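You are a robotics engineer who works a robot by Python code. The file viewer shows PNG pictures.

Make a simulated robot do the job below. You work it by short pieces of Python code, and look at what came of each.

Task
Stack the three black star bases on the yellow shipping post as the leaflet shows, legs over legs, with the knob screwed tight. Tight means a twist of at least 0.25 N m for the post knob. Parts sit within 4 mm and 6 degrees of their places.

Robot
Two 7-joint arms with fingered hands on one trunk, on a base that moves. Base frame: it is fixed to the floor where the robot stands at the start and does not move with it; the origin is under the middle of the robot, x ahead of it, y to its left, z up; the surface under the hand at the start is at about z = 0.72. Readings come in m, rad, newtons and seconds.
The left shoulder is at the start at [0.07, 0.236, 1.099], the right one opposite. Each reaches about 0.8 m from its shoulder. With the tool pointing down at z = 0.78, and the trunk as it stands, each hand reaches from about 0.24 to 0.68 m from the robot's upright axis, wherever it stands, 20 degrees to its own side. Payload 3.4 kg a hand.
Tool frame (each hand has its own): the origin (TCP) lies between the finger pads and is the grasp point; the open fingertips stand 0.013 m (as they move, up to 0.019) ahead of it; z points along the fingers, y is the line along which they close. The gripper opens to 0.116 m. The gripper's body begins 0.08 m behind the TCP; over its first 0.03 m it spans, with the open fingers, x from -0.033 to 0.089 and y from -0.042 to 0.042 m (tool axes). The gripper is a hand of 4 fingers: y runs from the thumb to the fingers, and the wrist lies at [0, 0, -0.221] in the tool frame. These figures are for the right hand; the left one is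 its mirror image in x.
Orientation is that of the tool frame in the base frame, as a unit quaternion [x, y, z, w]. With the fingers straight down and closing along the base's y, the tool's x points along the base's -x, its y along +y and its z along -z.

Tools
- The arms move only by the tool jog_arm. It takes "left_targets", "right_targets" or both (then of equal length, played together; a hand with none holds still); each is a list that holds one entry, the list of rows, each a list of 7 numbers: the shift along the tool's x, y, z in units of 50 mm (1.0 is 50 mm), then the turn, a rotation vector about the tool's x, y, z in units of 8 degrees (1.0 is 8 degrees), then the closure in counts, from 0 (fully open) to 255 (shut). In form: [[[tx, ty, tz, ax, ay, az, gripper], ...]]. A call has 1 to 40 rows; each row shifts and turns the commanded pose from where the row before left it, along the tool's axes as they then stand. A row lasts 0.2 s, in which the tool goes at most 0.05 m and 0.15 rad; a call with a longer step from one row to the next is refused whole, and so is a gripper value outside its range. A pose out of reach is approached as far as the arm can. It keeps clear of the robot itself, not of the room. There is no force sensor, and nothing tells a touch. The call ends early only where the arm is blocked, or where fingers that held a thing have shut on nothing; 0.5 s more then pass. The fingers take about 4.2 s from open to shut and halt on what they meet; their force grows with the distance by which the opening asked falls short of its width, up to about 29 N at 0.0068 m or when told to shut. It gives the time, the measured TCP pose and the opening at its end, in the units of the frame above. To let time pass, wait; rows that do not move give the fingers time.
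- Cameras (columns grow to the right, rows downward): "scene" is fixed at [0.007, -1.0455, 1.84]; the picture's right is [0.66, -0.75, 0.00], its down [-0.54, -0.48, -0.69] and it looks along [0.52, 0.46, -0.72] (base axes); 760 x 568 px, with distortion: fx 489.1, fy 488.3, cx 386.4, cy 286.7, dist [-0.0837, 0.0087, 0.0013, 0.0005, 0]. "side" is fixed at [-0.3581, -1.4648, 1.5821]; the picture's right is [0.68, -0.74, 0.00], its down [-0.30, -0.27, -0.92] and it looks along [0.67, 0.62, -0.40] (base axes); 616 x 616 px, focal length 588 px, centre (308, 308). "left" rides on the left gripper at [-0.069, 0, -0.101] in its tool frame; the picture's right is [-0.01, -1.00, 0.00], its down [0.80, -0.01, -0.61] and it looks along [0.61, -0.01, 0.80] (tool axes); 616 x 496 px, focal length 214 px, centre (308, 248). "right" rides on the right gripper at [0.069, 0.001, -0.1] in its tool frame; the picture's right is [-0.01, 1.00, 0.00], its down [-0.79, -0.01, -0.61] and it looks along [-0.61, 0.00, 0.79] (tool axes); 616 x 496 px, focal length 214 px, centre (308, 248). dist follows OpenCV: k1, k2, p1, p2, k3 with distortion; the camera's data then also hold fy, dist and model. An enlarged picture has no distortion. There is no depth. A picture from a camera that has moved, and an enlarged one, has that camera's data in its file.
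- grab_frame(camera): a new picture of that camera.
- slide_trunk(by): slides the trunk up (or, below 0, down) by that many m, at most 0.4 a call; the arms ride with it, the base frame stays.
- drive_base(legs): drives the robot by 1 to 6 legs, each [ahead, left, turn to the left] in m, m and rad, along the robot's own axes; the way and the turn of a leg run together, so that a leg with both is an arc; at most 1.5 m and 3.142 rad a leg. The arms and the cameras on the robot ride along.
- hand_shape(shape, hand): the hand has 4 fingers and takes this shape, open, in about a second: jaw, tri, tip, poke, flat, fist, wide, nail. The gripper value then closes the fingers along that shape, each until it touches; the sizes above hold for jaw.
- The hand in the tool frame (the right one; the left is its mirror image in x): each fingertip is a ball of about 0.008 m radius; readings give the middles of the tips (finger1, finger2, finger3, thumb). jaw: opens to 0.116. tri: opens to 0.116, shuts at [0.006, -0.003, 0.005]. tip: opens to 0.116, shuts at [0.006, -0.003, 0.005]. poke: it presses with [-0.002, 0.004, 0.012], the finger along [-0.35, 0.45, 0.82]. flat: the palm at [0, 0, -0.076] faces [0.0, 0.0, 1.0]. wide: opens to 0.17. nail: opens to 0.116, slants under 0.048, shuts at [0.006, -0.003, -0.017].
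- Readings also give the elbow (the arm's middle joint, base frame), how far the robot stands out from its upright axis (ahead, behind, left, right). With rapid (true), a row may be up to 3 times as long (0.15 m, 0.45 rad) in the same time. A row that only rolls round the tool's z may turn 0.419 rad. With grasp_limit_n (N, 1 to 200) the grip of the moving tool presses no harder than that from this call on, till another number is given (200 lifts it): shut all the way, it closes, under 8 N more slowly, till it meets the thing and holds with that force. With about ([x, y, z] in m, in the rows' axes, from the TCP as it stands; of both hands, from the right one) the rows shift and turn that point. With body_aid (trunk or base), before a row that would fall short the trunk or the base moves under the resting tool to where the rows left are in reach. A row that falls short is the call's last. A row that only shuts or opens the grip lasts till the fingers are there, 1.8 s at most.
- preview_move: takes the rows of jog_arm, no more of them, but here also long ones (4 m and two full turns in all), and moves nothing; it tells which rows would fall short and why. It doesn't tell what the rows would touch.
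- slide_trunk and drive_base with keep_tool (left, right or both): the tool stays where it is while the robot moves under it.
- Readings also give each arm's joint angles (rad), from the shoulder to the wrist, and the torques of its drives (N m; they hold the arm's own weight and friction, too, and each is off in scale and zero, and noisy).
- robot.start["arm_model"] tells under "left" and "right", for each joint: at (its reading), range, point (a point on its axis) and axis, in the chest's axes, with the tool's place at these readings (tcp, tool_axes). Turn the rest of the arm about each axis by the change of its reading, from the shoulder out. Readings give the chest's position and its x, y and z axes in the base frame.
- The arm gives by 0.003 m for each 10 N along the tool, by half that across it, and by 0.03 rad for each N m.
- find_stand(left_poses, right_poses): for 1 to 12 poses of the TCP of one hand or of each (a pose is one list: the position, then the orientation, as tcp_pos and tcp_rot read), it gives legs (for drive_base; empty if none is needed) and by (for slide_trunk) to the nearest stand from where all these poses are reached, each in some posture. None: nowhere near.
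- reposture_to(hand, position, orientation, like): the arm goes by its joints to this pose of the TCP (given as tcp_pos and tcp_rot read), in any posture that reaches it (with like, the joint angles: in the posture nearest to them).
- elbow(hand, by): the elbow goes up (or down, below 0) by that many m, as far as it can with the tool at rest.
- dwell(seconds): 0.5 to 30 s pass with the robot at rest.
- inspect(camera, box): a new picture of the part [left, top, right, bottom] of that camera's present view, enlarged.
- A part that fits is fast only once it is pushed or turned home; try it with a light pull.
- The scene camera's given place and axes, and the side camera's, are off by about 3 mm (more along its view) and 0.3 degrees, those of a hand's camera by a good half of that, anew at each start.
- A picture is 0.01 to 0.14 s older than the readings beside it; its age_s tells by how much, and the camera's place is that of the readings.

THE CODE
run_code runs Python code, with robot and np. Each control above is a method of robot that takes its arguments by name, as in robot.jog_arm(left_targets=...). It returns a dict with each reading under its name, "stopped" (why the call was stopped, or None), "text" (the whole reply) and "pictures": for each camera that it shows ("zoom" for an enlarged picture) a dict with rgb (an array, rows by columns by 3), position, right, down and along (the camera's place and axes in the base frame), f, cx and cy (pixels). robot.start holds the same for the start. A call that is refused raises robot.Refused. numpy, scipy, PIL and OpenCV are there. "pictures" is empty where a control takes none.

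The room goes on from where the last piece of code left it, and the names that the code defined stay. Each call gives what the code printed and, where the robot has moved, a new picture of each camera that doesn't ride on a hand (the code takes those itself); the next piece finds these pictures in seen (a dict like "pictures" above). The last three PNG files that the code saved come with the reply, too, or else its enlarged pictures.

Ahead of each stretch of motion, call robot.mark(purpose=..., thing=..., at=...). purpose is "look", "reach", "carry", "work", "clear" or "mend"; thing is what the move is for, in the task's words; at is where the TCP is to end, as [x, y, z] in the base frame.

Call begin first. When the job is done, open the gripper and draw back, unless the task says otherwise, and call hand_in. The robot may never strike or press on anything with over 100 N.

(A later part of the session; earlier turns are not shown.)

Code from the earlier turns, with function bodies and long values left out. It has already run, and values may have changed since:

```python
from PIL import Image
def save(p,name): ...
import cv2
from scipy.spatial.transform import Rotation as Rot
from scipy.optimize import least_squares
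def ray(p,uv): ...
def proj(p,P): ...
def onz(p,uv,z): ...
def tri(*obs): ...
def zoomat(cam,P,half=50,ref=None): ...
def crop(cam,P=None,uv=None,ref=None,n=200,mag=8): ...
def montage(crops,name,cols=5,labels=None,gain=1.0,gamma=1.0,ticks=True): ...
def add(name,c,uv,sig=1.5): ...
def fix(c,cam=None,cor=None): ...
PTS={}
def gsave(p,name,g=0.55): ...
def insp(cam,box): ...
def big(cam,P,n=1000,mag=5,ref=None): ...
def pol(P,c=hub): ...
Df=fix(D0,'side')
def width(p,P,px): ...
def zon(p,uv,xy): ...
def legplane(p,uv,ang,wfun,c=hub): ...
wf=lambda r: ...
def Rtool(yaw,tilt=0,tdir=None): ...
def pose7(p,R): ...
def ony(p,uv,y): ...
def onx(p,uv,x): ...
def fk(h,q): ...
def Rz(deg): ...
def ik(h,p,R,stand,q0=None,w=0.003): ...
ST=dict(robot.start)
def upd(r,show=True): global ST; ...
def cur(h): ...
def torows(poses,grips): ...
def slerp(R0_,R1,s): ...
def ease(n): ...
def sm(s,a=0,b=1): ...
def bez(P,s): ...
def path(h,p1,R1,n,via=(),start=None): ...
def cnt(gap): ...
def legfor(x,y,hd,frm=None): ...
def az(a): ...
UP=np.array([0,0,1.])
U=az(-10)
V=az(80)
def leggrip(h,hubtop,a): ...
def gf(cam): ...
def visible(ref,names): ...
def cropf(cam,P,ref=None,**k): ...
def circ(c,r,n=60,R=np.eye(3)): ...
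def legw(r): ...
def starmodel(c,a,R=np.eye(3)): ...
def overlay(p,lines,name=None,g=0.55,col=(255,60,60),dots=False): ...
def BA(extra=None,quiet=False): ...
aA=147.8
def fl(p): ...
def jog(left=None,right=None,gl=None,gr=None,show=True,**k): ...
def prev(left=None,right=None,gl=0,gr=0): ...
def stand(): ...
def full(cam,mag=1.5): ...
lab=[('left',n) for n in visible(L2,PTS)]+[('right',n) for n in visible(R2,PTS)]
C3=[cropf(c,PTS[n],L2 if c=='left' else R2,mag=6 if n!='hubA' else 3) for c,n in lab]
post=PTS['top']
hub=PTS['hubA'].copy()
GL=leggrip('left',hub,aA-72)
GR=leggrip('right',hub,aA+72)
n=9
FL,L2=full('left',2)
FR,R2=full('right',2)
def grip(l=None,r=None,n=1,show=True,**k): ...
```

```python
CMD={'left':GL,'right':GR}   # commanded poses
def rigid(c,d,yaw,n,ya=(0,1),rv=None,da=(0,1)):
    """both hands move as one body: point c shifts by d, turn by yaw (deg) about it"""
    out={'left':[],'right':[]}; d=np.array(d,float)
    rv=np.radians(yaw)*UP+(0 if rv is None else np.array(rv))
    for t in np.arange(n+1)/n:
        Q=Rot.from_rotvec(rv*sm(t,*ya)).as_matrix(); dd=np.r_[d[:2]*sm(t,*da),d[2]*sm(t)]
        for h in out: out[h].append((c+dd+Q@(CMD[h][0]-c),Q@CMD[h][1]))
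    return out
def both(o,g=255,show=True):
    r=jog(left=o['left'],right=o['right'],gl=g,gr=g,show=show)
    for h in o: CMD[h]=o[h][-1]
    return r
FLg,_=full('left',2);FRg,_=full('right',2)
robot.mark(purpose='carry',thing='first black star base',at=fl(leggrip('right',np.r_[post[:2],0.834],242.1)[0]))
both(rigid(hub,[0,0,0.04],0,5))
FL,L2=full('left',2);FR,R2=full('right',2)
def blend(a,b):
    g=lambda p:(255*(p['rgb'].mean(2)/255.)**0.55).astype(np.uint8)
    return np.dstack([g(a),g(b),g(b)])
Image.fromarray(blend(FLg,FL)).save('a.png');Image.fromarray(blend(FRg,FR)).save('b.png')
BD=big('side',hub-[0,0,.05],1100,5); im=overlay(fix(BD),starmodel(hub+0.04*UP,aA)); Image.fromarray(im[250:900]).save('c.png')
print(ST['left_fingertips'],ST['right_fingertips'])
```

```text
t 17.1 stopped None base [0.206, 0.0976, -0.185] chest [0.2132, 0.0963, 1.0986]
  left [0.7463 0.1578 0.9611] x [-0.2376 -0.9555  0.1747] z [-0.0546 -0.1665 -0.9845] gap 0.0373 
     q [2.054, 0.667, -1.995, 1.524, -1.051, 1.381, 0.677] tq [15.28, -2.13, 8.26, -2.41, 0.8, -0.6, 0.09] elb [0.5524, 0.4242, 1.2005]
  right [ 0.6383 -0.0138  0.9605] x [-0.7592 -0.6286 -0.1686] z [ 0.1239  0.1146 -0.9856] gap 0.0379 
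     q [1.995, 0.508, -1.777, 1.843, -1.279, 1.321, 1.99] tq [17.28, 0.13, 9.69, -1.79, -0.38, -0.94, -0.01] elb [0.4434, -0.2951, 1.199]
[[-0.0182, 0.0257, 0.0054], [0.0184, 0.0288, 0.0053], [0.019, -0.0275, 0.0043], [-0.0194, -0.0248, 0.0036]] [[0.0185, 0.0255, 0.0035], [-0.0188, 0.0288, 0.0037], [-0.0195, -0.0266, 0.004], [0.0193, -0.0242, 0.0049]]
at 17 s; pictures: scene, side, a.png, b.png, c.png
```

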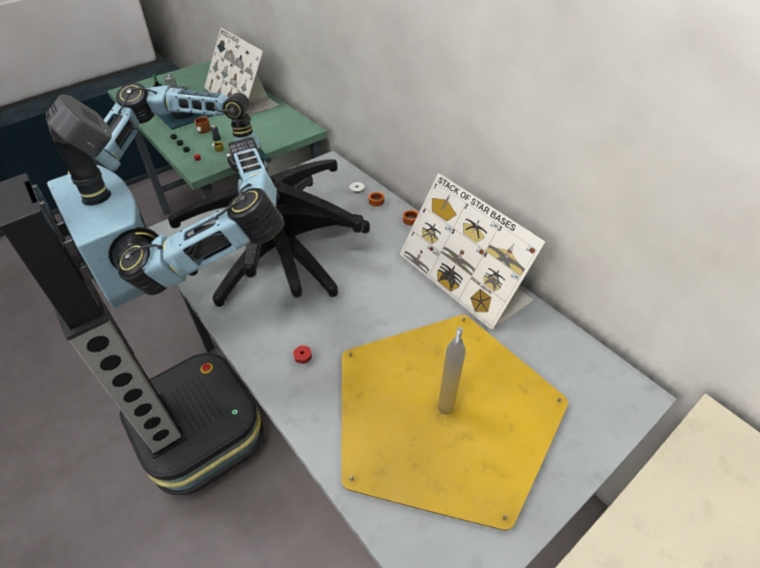

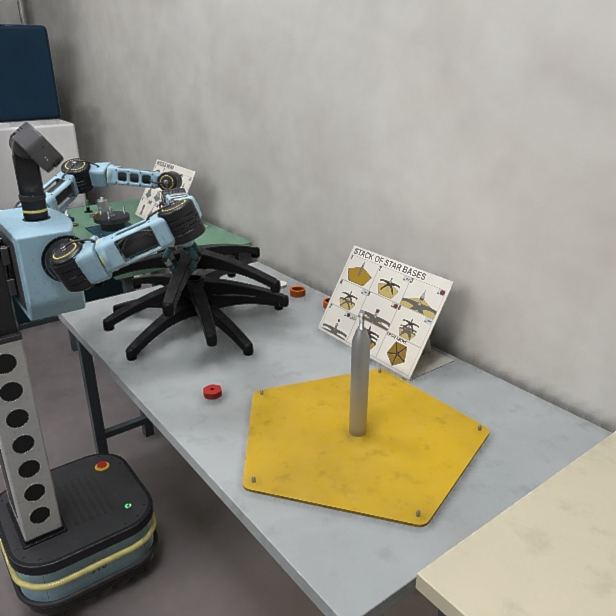

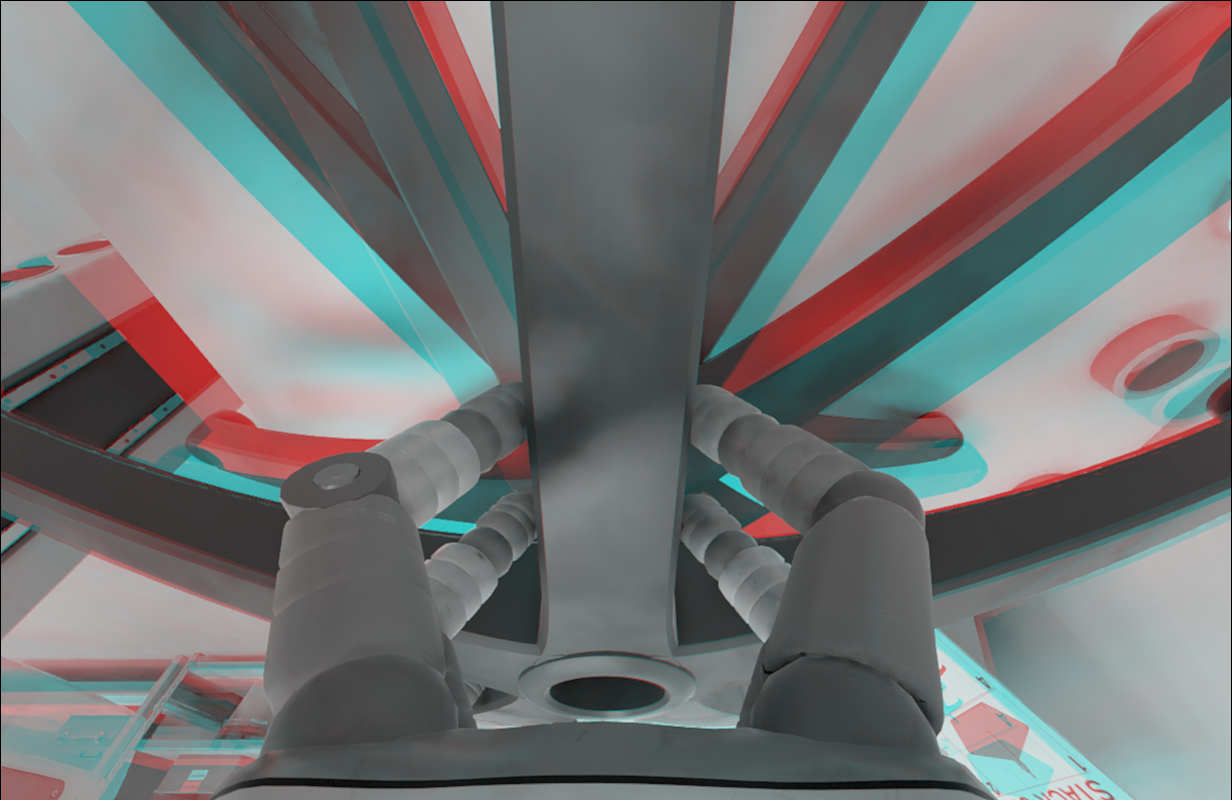

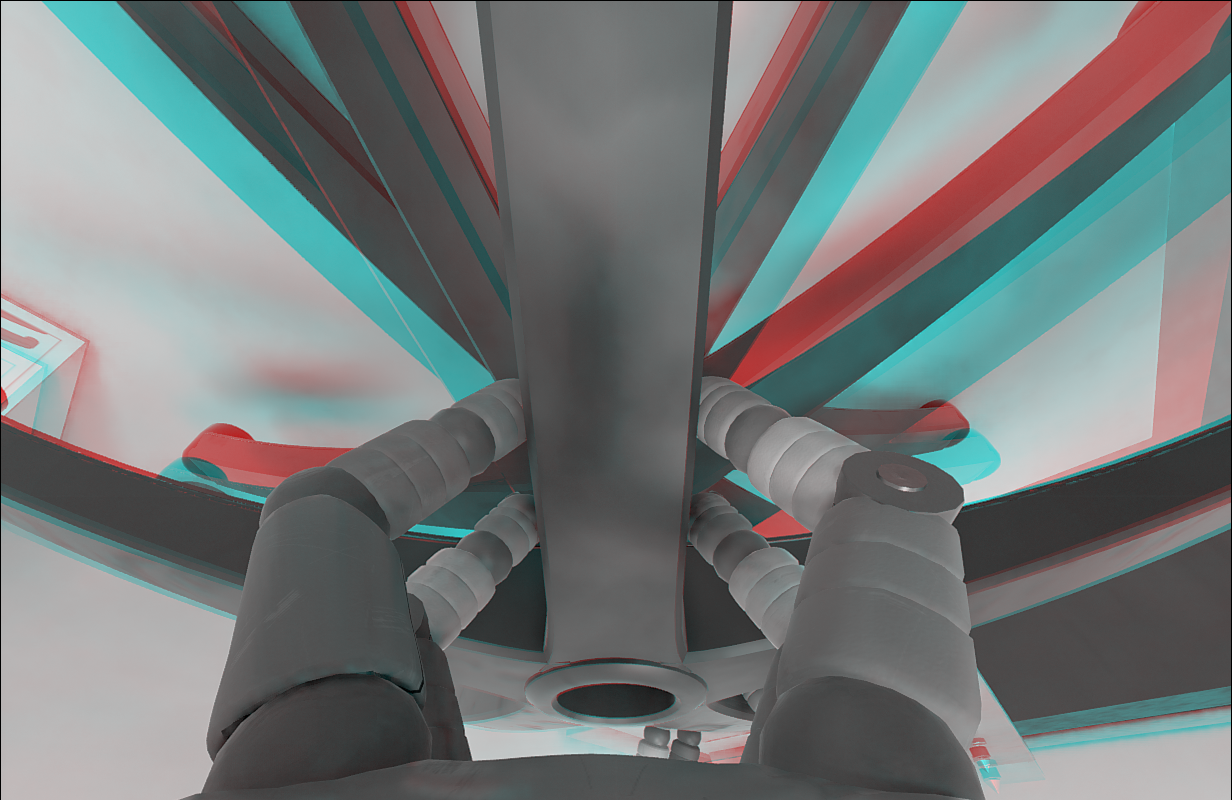

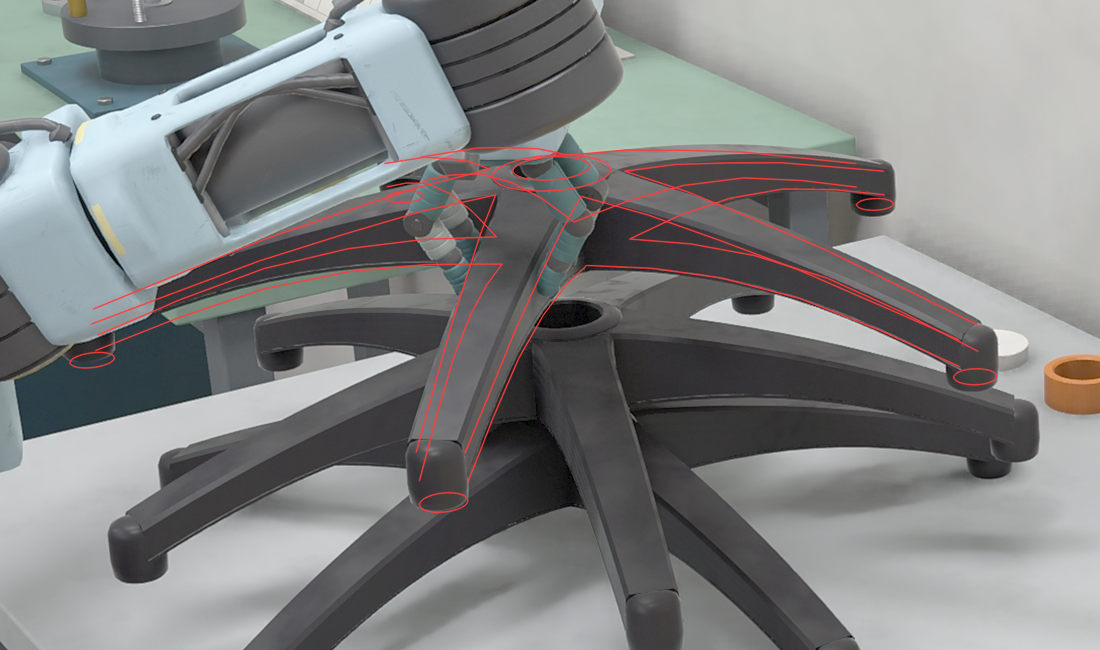

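```python
HC=hub+[0,0,0.04]; aT=170.14
d=-0.05*V+[0,0,1.16-HC[2]]
tiltfix=-0.009*np.cross(UP,az(aT-180))   # lifts the far side
o=rigid(HC,d,aT-aA,14,rv=tiltfix); r=prev(left=o['left'],right=o['right'],gl=255,gr=255)
if 'every row is in reach' in r['text']:
    both(o); HC=HC+d
    FL,L2=full('left',2);FR,R2=full('right',2)
    Image.fromarray(np.vstack([blend(FLg,FL)[350:],blend(FRg,FR)[350:]])).save('a.png')
    BD=big('side',HC-[0,0,.15],1100,4); overlay(fix(BD),starmodel(HC,aT)+starmodel(hub-0.063*UP,25.8),'b.png')
```

```text
every row is in reach
left fingertips at the last pose, as now bent (base frame): [[0.669, 0.124, 1.121], [0.671, 0.087, 1.128], [0.727, 0.095, 1.128], [0.719, 0.132, 1.122]]
right fingertips at the last pose, as now bent (base frame): [[0.63, -0.093, 1.122], [0.645, -0.058, 1.129], [0.694, -0.085, 1.13], [0.674, -0.116, 1.123]]
t 21.3 stopped None base [0.206, 0.0976, -0.185] chest [0.2124, 0.0962, 1.099]
  left [0.6964 0.112  1.1294] x [ 0.1421 -0.9745  0.1736] z [ 0.0252 -0.1718 -0.9848] gap 0.0374 
     q [2.372, 0.524, -1.899, 1.438, -0.85, 1.602, 1.197] tq [12.49, -0.43, 5.66, -5.07, 0.03, -0.72, 0.02] elb [0.5183, 0.396, 1.272]
  right [ 0.6604 -0.0888  1.1297] x [-0.4636 -0.8678 -0.1787] z [ 0.0845  0.1575 -0.9839] gap 0.0379 
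     q [2.142, 0.546, -1.571, 1.428, -1.063, 1.747, 1.283] tq [17.45, -0.09, 8.39, -1.97, -0.06, -0.81, -0.02] elb [0.4195, -0.304, 1.2335]
at 21 s; pictures: scene, side, a.png, b.png
```

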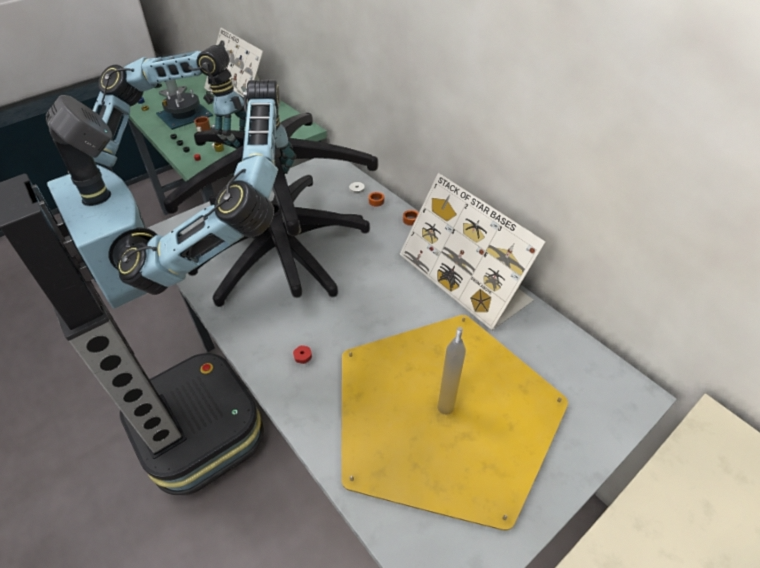

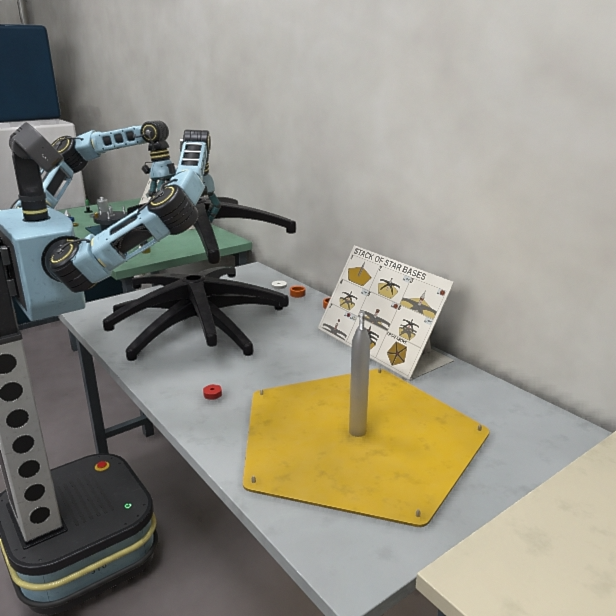

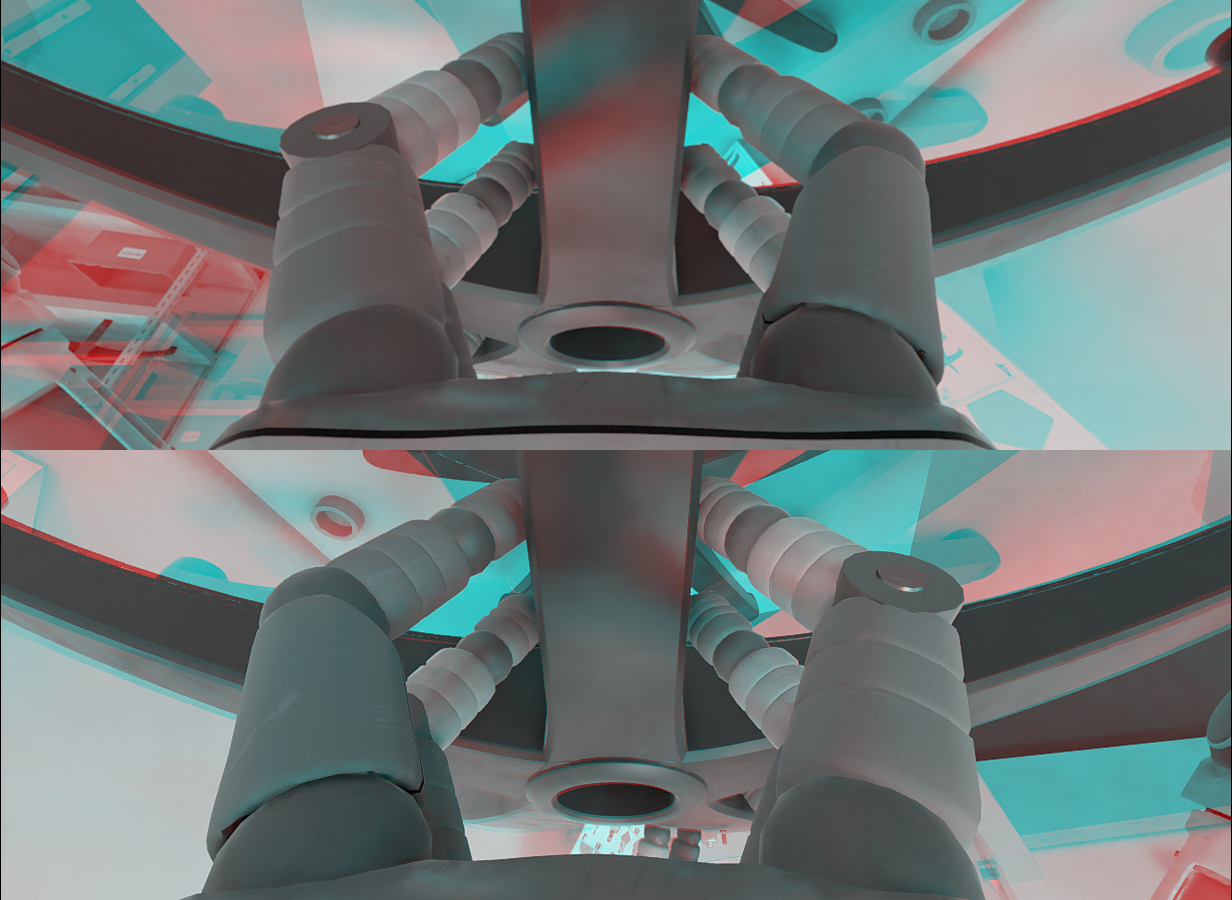

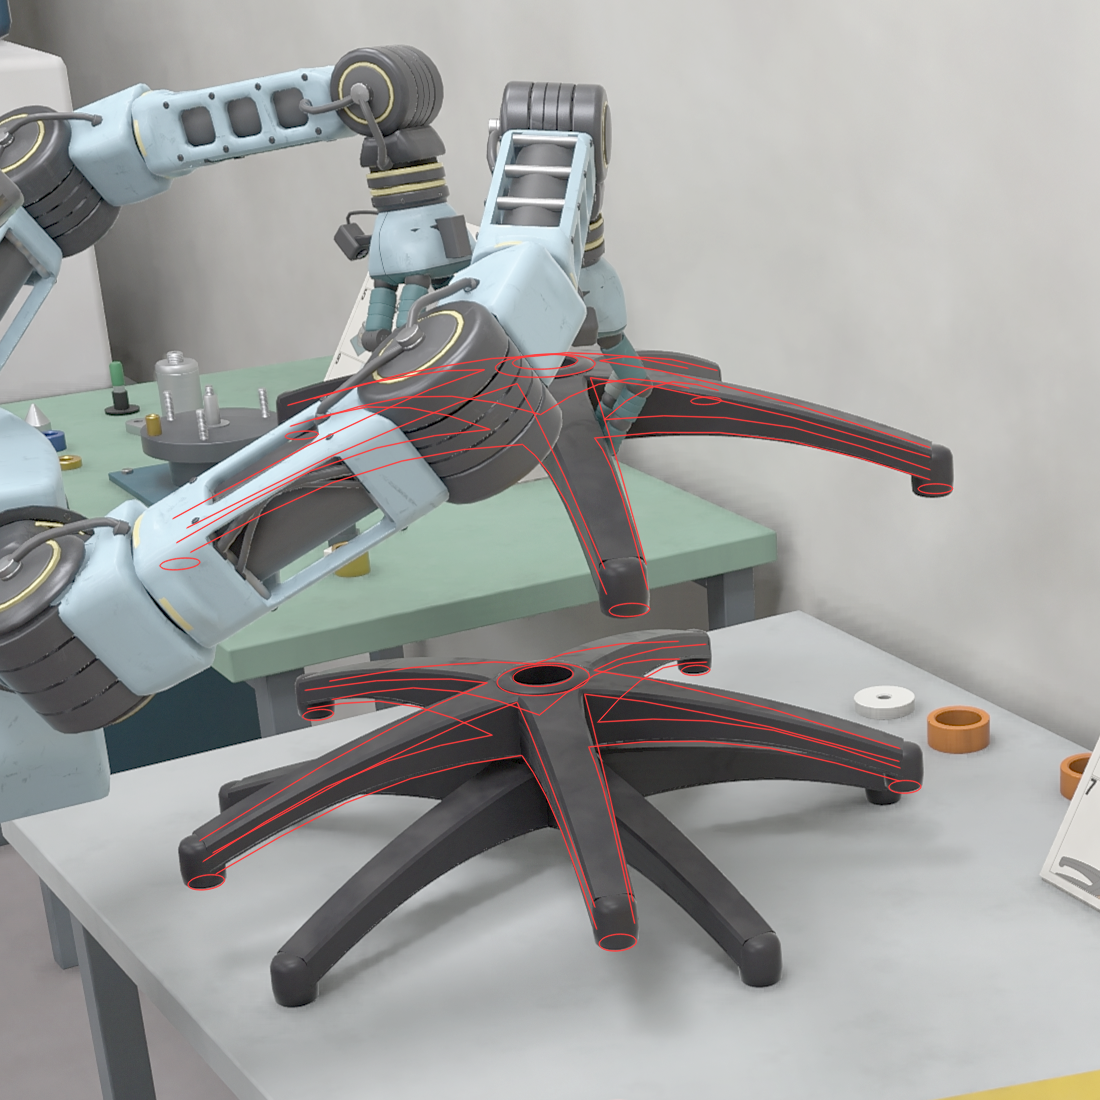

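```python
def drive(leg,show=True):
    """drives, and carries the commanded poses along; returns the planar transform"""
    A=dict(ST); r=upd(robot.drive_base(legs=leg if isinstance(leg[0],list) else [leg]),show); B=ST
    angs=[B['robot x, y, heading'][2]-A['robot x, y, heading'][2]]
    for h in('left','right'):
        angs.append((Rot.from_quat(B[h+'_tcp_rot'])*Rot.from_quat(A[h+'_tcp_rot']).inv()).as_rotvec()[2])
    angs.append(np.arctan2(B['chest axes'][0][1],B['chest axes'][0][0])-np.arctan2(A['chest axes'][0][1],A['chest axes'][0][0]))
    Q=Rz(np.degrees(np.mean(angs))); t=np.mean([np.array(B[k])-Q@np.array(A[k]) for k in('left_tcp_pos','right_tcp_pos')],0); t[2]=0
    for h in CMD: CMD[h]=(Q@CMD[h][0]+t,Q@CMD[h][1])
    if show: print('turn',np.degrees(angs))
    return Q,t
print('cream',[ (onz(Df,(417,578),z)@U,onz(Df,(417,578),z)@V) for z in(0.72,0.8,0.9)])
b=ST['robot x, y, heading']; hd=-0.182
dd=Rz(np.degrees(hd)).T@(post-HC)
Q,t=drive([float(dd[0]),float(dd[1]),0.0]); HC=Q@HC+t; aC=aT+np.degrees(np.arctan2(Q[1,0],Q[0,0])); print(HC,aC,post)
FL,L2=full('left',2);FR,R2=full('right',2)
PIN=[[PTS['pin%d'%i]] for i in range(1,6)]
Image.fromarray(np.vstack([overlay(fix(FL),starmodel(HC,aC)+PIN),overlay(fix(FR),starmodel(HC,aC)+PIN)])).save('a.png')
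BD=big('side',HC-[0,0,.15],1200,3.5); overlay(fix(BD),starmodel(HC,aC),'b.png')
BS=big('scene',HC-[0,0,.15],1200,3); overlay(fix(BS),starmodel(HC,aC),'c.png');
```

```text
cream [(np.float64(0.5150468879665167), np.float64(-1.0121512629660288)), (np.float64(0.45788092926143775), np.float64(-1.0579841442802205)), (np.float64(0.3864234808800891), np.float64(-1.11527524592296))]
t 25.4 stopped None base [0.0925, -0.6641, -0.168] chest [0.0943, -0.671, 1.0993]
  left [ 0.5792 -0.6479  1.1279] x [ 0.1532 -0.9728  0.174 ] z [ 0.029  -0.1716 -0.9847] gap 0.0374 
     q [2.37, 0.525, -1.899, 1.438, -0.85, 1.602, 1.197] tq [12.86, -0.5, 5.74, -5.08, 0.05, -0.69, 0.06] elb [0.3967, -0.3651, 1.2726]
  right [ 0.5459 -0.8495  1.1304] x [-0.4494 -0.8751 -0.1797] z [ 0.0821  0.1598 -0.9837] gap 0.0379 
     q [2.142, 0.545, -1.571, 1.428, -1.063, 1.745, 1.285] tq [17.51, -0.76, 8.54, -1.92, -0.02, -0.97, -0.05] elb [0.3066, -1.0627, 1.2358]
turn [0.974  0.6701 0.9288 0.7508]
[ 0.596  -0.7545  1.16  ] 170.9709215404245 [ 0.5918 -0.7455  1.0502]
at 25 s; pictures: scene, side, a.png, b.png, c.png
```

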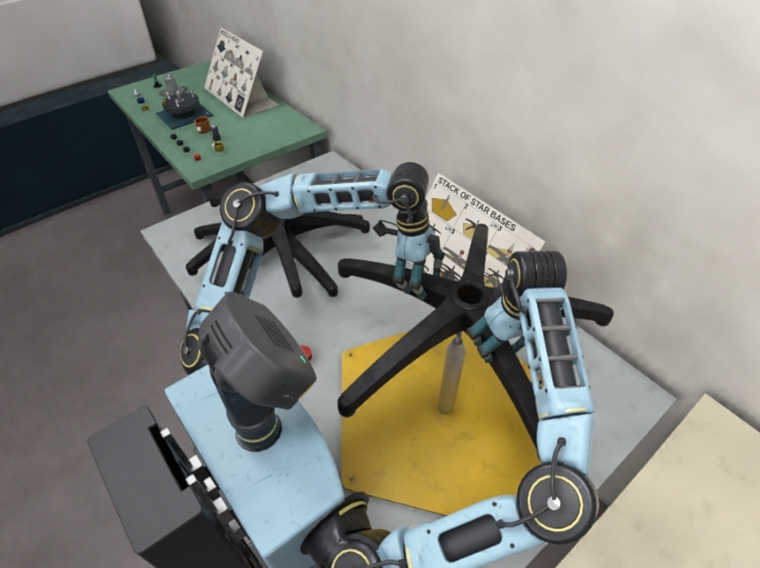

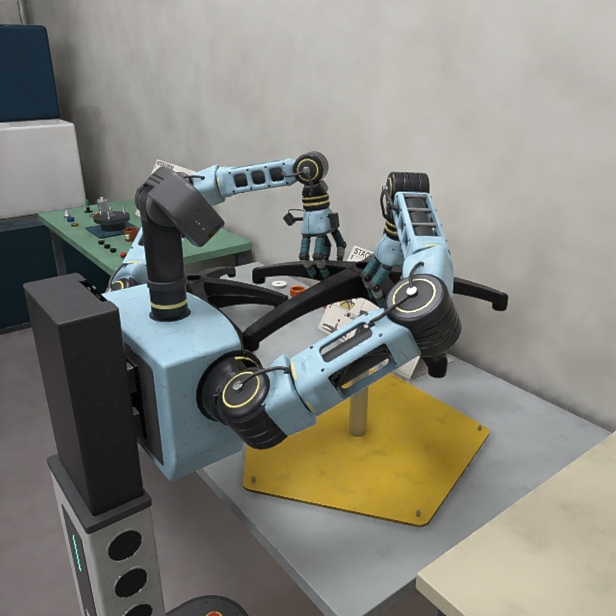

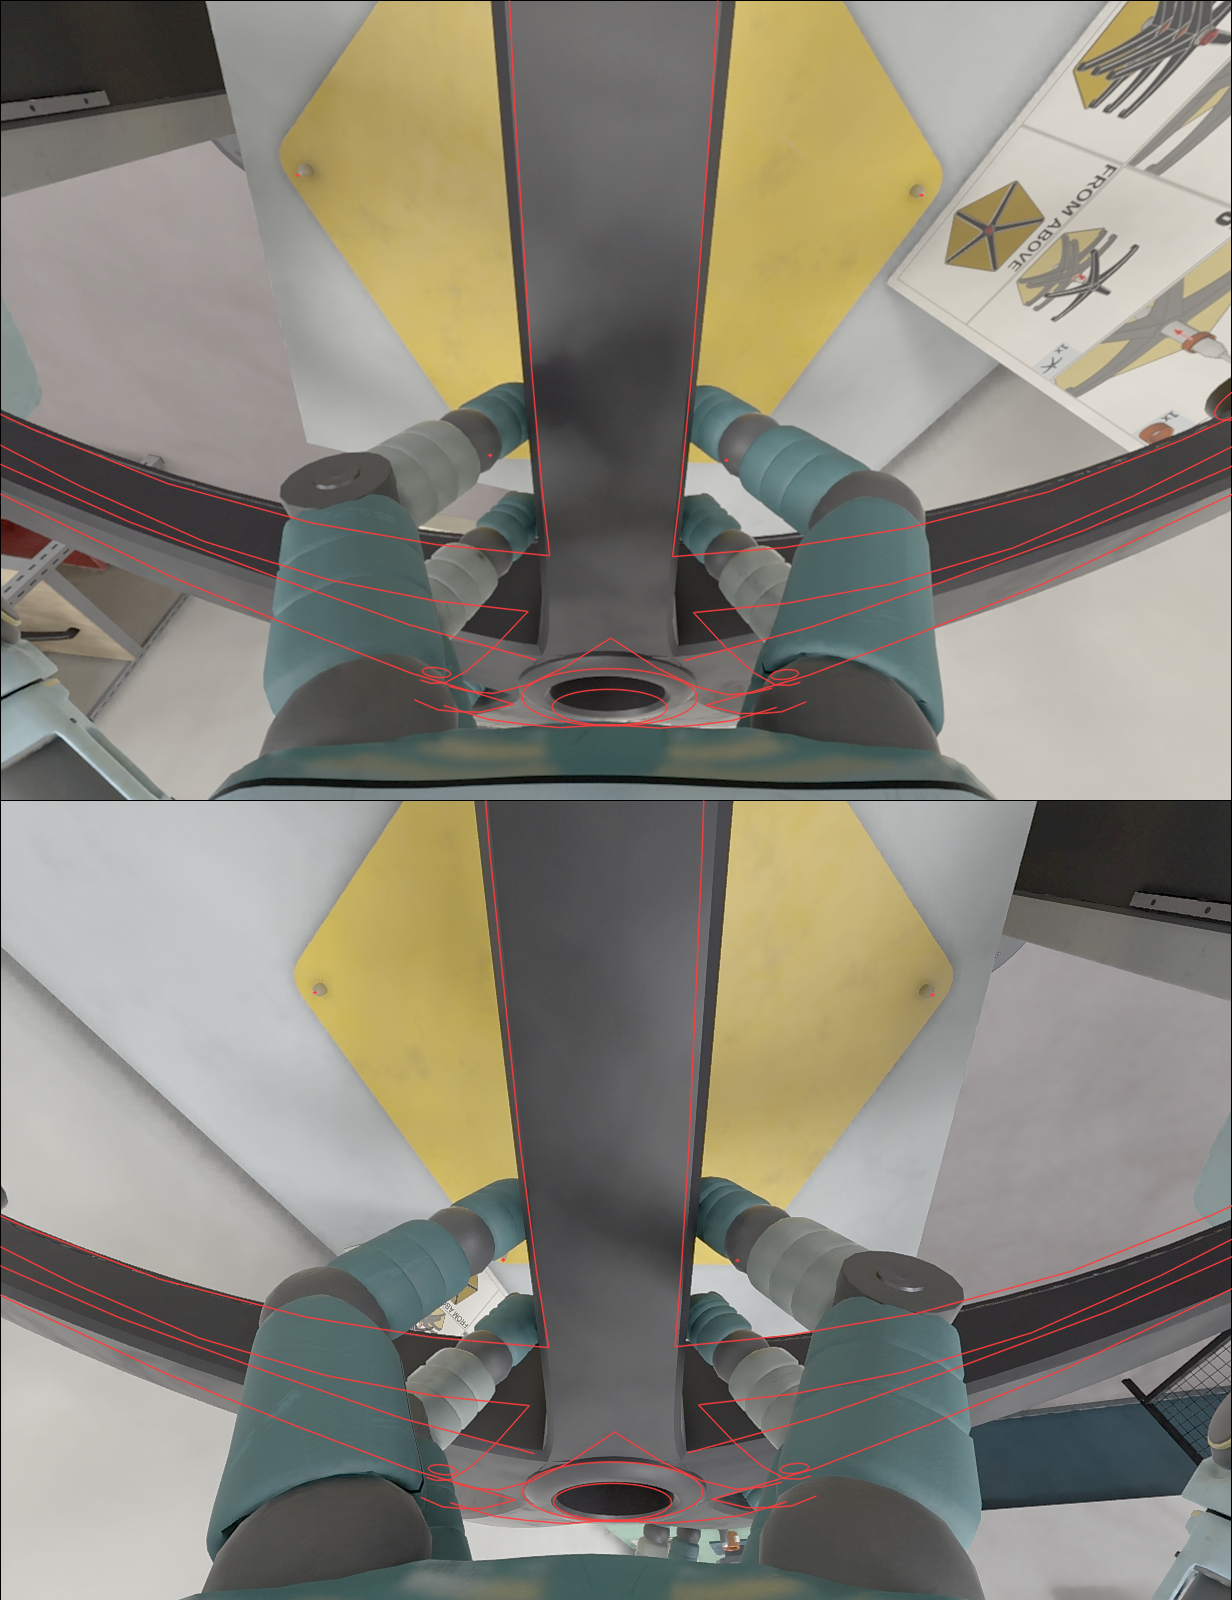

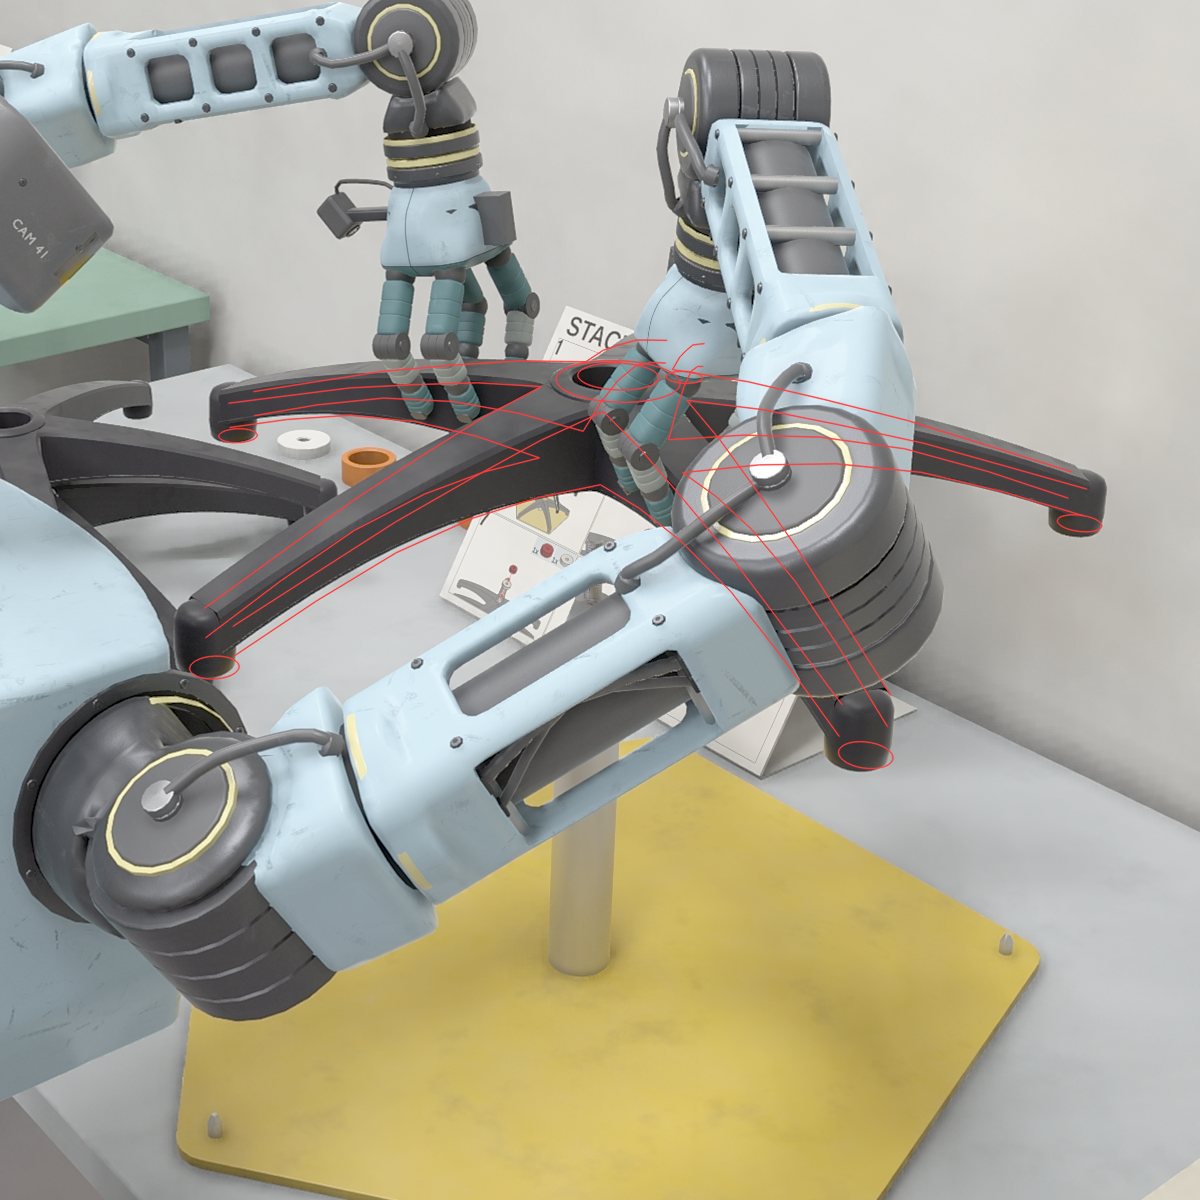

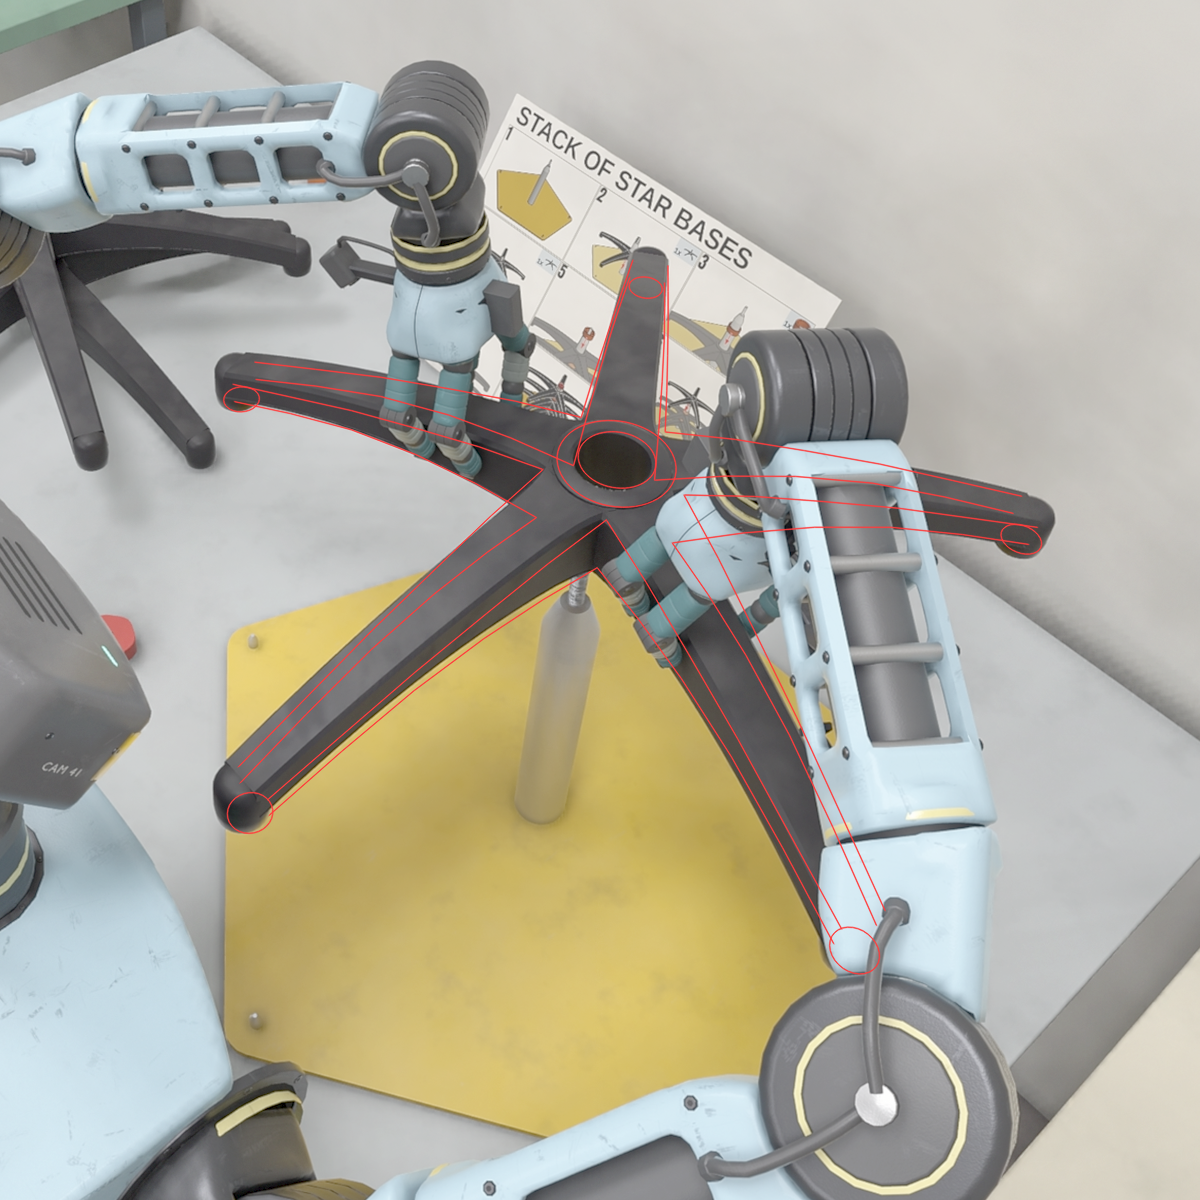

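```python
from scipy.ndimage import map_coordinates
SH=np.array([0.298,-0.1025,0.015,-0.066,0.004,0.010])  # radius, bottom z, boss r, top z, bottom fillet, top fillet
def bosspts(sh):
    R_,zb,rb,zt,fb,ft=sh; P=[]
    for t in np.linspace(0,np.pi/2,6):
        P.append(circ([R_,0,zb+fb-fb*np.cos(t)],rb-fb+fb*np.sin(t),49)); P.append(circ([R_,0,zt-ft+ft*np.cos(t)],rb-ft+ft*np.sin(t),49))
    return np.vstack(P)
def starR(x,a): return Rot.from_rotvec([x[3],x[4],0]).as_matrix()@Rz(a+np.degrees(x[5]))
def starfit(c,a,views=None,freeshape=False,name='a.png',skip=(),bottom=True):
    global SH
    if views is None:
        views=[(k,fix(cropf(cam,c+Rz(a+72*k)@[0.298,0,-0.084],mag=7))) for cam in('scene','side') for k in range(5)]
    x=np.r_[np.zeros(6),SH]
    for it,rng in enumerate([14,9,5,4]):
        data=[]
        for vi,(k,p) in enumerate(views):
            if vi in skip: continue
            g=cv2.GaussianBlur(p['rgb'].max(2).astype(np.float32),(0,0),0.8)
            uv=proj(p,bosspts(x[6:])@(starR(x,a+72*k)).T+c+x[:3]); hull=cv2.convexHull(uv.astype(np.float32))[:,0].astype(float); cen=hull.mean(0)
            H=np.vstack([hull,hull[:1]]); sl=np.r_[0,np.cumsum(np.linalg.norm(np.diff(H,axis=0),axis=1))]
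            E=[];N=[]
            for s_ in np.arange(0,sl[-1],5):
                i=np.searchsorted(sl,s_,side='right')-1; tg=(H[i+1]-H[i])/(sl[i+1]-sl[i]); q=H[i]+tg*(s_-sl[i]); n=np.array([tg[1],-tg[0]]); n*=np.sign(n@(q-cen))
                ts=np.arange(-rng-5,rng+5.01,0.5); pr=map_coordinates(g,[q[1]+ts*n[1],q[0]+ts*n[0]],order=1,mode='nearest'); gr=np.gradient(pr); j=10+np.argmax(gr[10:-10])
                if pr[j-8]<75 and pr[j+8]>pr[j-8]+45 and 10<j<len(ts)-11:
                    e=q+ts[j]*n; gx=map_coordinates(g,[[e[1]]*2,[e[0]-1,e[0]+1]],order=1); gy=map_coordinates(g,[[e[1]-1,e[1]+1],[e[0]]*2],order=1); gv=np.array([gx[1]-gx[0],gy[1]-gy[0]])
                    if gv@n>0.93*np.linalg.norm(gv): E.append(e);N.append(n)
            if len(E)>3: data.append((vi,k,p,np.array(E),np.array(N)))
        def res(x):
            r=[];B=bosspts(x[6:])
            for vi,k,p,E,N in data:
                uv=proj(p,B@starR(x,a+72*k).T+c+x[:3]); r.append((uv@N.T).max(0)-(E*N).sum(1))
            return np.r_[np.concatenate(r),(x[6:]-SH)/(0.002 if freeshape else 1e-6),x[:3]/0.01,x[3:6]/0.03]
        s=least_squares(res,x,x_scale=0.001,loss='soft_l1',f_scale=1.0,diff_step=None); x=s.x
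    if freeshape: SH=x[6:].copy(); print('shape',SH)
    ims=[]
    for vi,(k,p) in enumerate(views):
        im=(255*(p['rgb']/255.)**0.6).astype(np.uint8).copy()
        uv=proj(p,bosspts(x[6:])@starR(x,a+72*k).T+c+x[:3]); cv2.polylines(im,[np.round(cv2.convexHull(uv.astype(np.float32))*16).astype(np.int32)],True,(255,50,50),1,cv2.LINE_AA,4)
        for d in data:
            if d[0]==vi:
                for e in d[3]: cv2.circle(im,(int(round(e[0])),int(round(e[1]))),1,(0,255,0),-1)
        ims.append({'rgb':im})
    if name: montage(ims,name,ticks=False)
    sd=np.sqrt(np.diag(np.linalg.inv(s.jac.T@s.jac)))[:6]
    print('hub',c+x[:3],'angle %.2f'%(a+np.degrees(x[5])),'tilt deg',np.degrees(x[3:5]),'rms %.2f'%np.sqrt(np.mean(s.fun**2)),'n',len(s.fun),'sd',sd)
    return c+x[:3],a+np.degrees(x[5]),np.r_[x[3:5],0]
cF,aF,tF=starfit(HC,aC,freeshape=True)
c1=fix(cropf('scene',cF,n=500,mag=9)); c2=fix(cropf('side',cF,n=500,mag=9))
Image.fromarray(np.hstack([overlay(c,[circ(cF,0.0245),circ(cF-[0,0,.003],0.0376)]) for c in(c1,c2)])).save('b.png')
```

```text
shape [ 0.298  -0.1037  0.0164 -0.0649  0.0063  0.009 ]
hub [ 0.594  -0.7523  1.1579] angle 170.69 tilt deg [0.1095 0.2689] rms 0.94 n 381 sd [0.0001 0.0001 0.0018 0.0002 0.0002 0.0001]
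at 25 s; pictures: a.png, b.png
```

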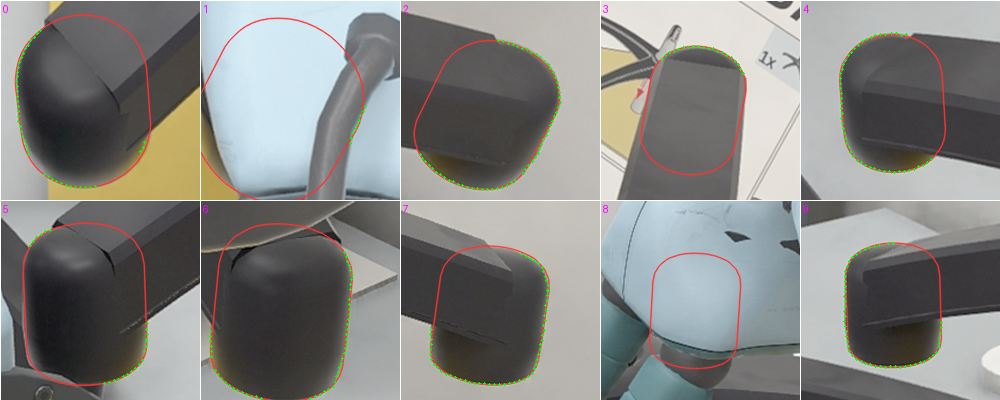

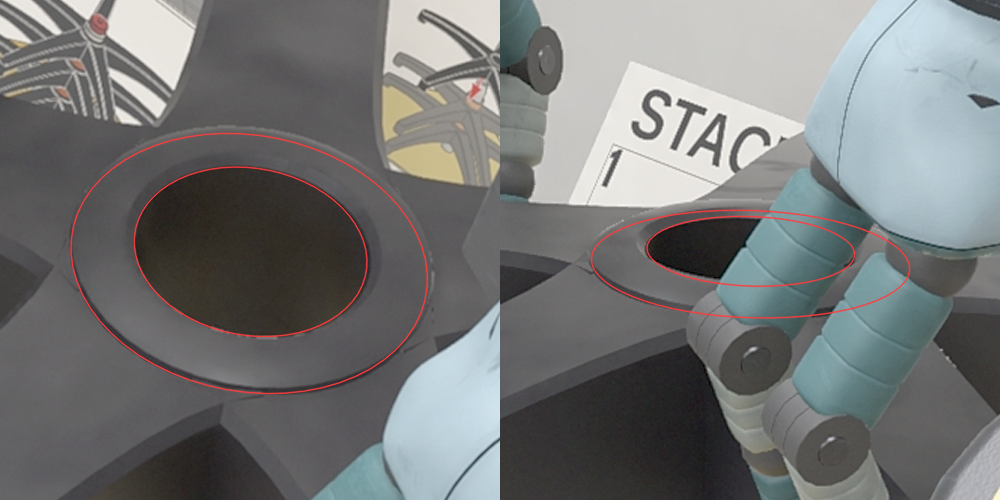

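```python
tg=np.r_[post[:2],1.03]
o=rigid(cF,tg-cF,aT-aF,12,ya=(0,0.4),rv=-tF,da=(0,0.35))
both(o)
cF,aF,tF=starfit(tg,aT); print('err',cF-tg)
c1=fix(cropf('scene',cF,n=500,mag=9)); c2=cropf('left',cF,gf('left'),n=500,mag=5); c3=cropf('right',cF,gf('right'),n=500,mag=5)
Image.fromarray(np.hstack([overlay(c1,[circ(cF,0.0245),circ(post,0.005)]),overlay(c2,[]),overlay(c3,[])])).save('b.png')
```

```text
t 28.3 stopped None base [0.0926, -0.6637, -0.168] chest [0.0965, -0.668, 1.0995]
  left [ 0.5757 -0.6383  1.0005] x [ 0.1459 -0.9739  0.1741] z [ 0.0312 -0.1714 -0.9847] gap 0.0374 
     q [2.232, 0.651, -2.011, 1.751, -1.021, 1.311, 1.269] tq [12.89, -1.64, 7.74, -3.94, 0.28, -0.91, 0.08] elb [0.4141, -0.3346, 1.2327]
  right [ 0.5448 -0.8381  1.0008] x [-0.4552 -0.8718 -0.181 ] z [ 0.0881  0.1581 -0.9835] gap 0.0379 
     q [1.953, 0.667, -1.665, 1.737, -1.227, 1.478, 1.384] tq [17.02, -0.2, 9.93, -0.97, -0.03, -1.3, 0.0] elb [0.3094, -1.0931, 1.185]
hub [ 0.5926 -0.7434  1.029 ] angle 170.41 tilt deg [0.1309 0.2284] rms 1.03 n 356 sd [0.0001 0.0001 0.0001 0.0002 0.0002 0.0001]
err [ 0.0008  0.0021 -0.001 ]
at 28 s; pictures: scene, side, a.png, b.png
```

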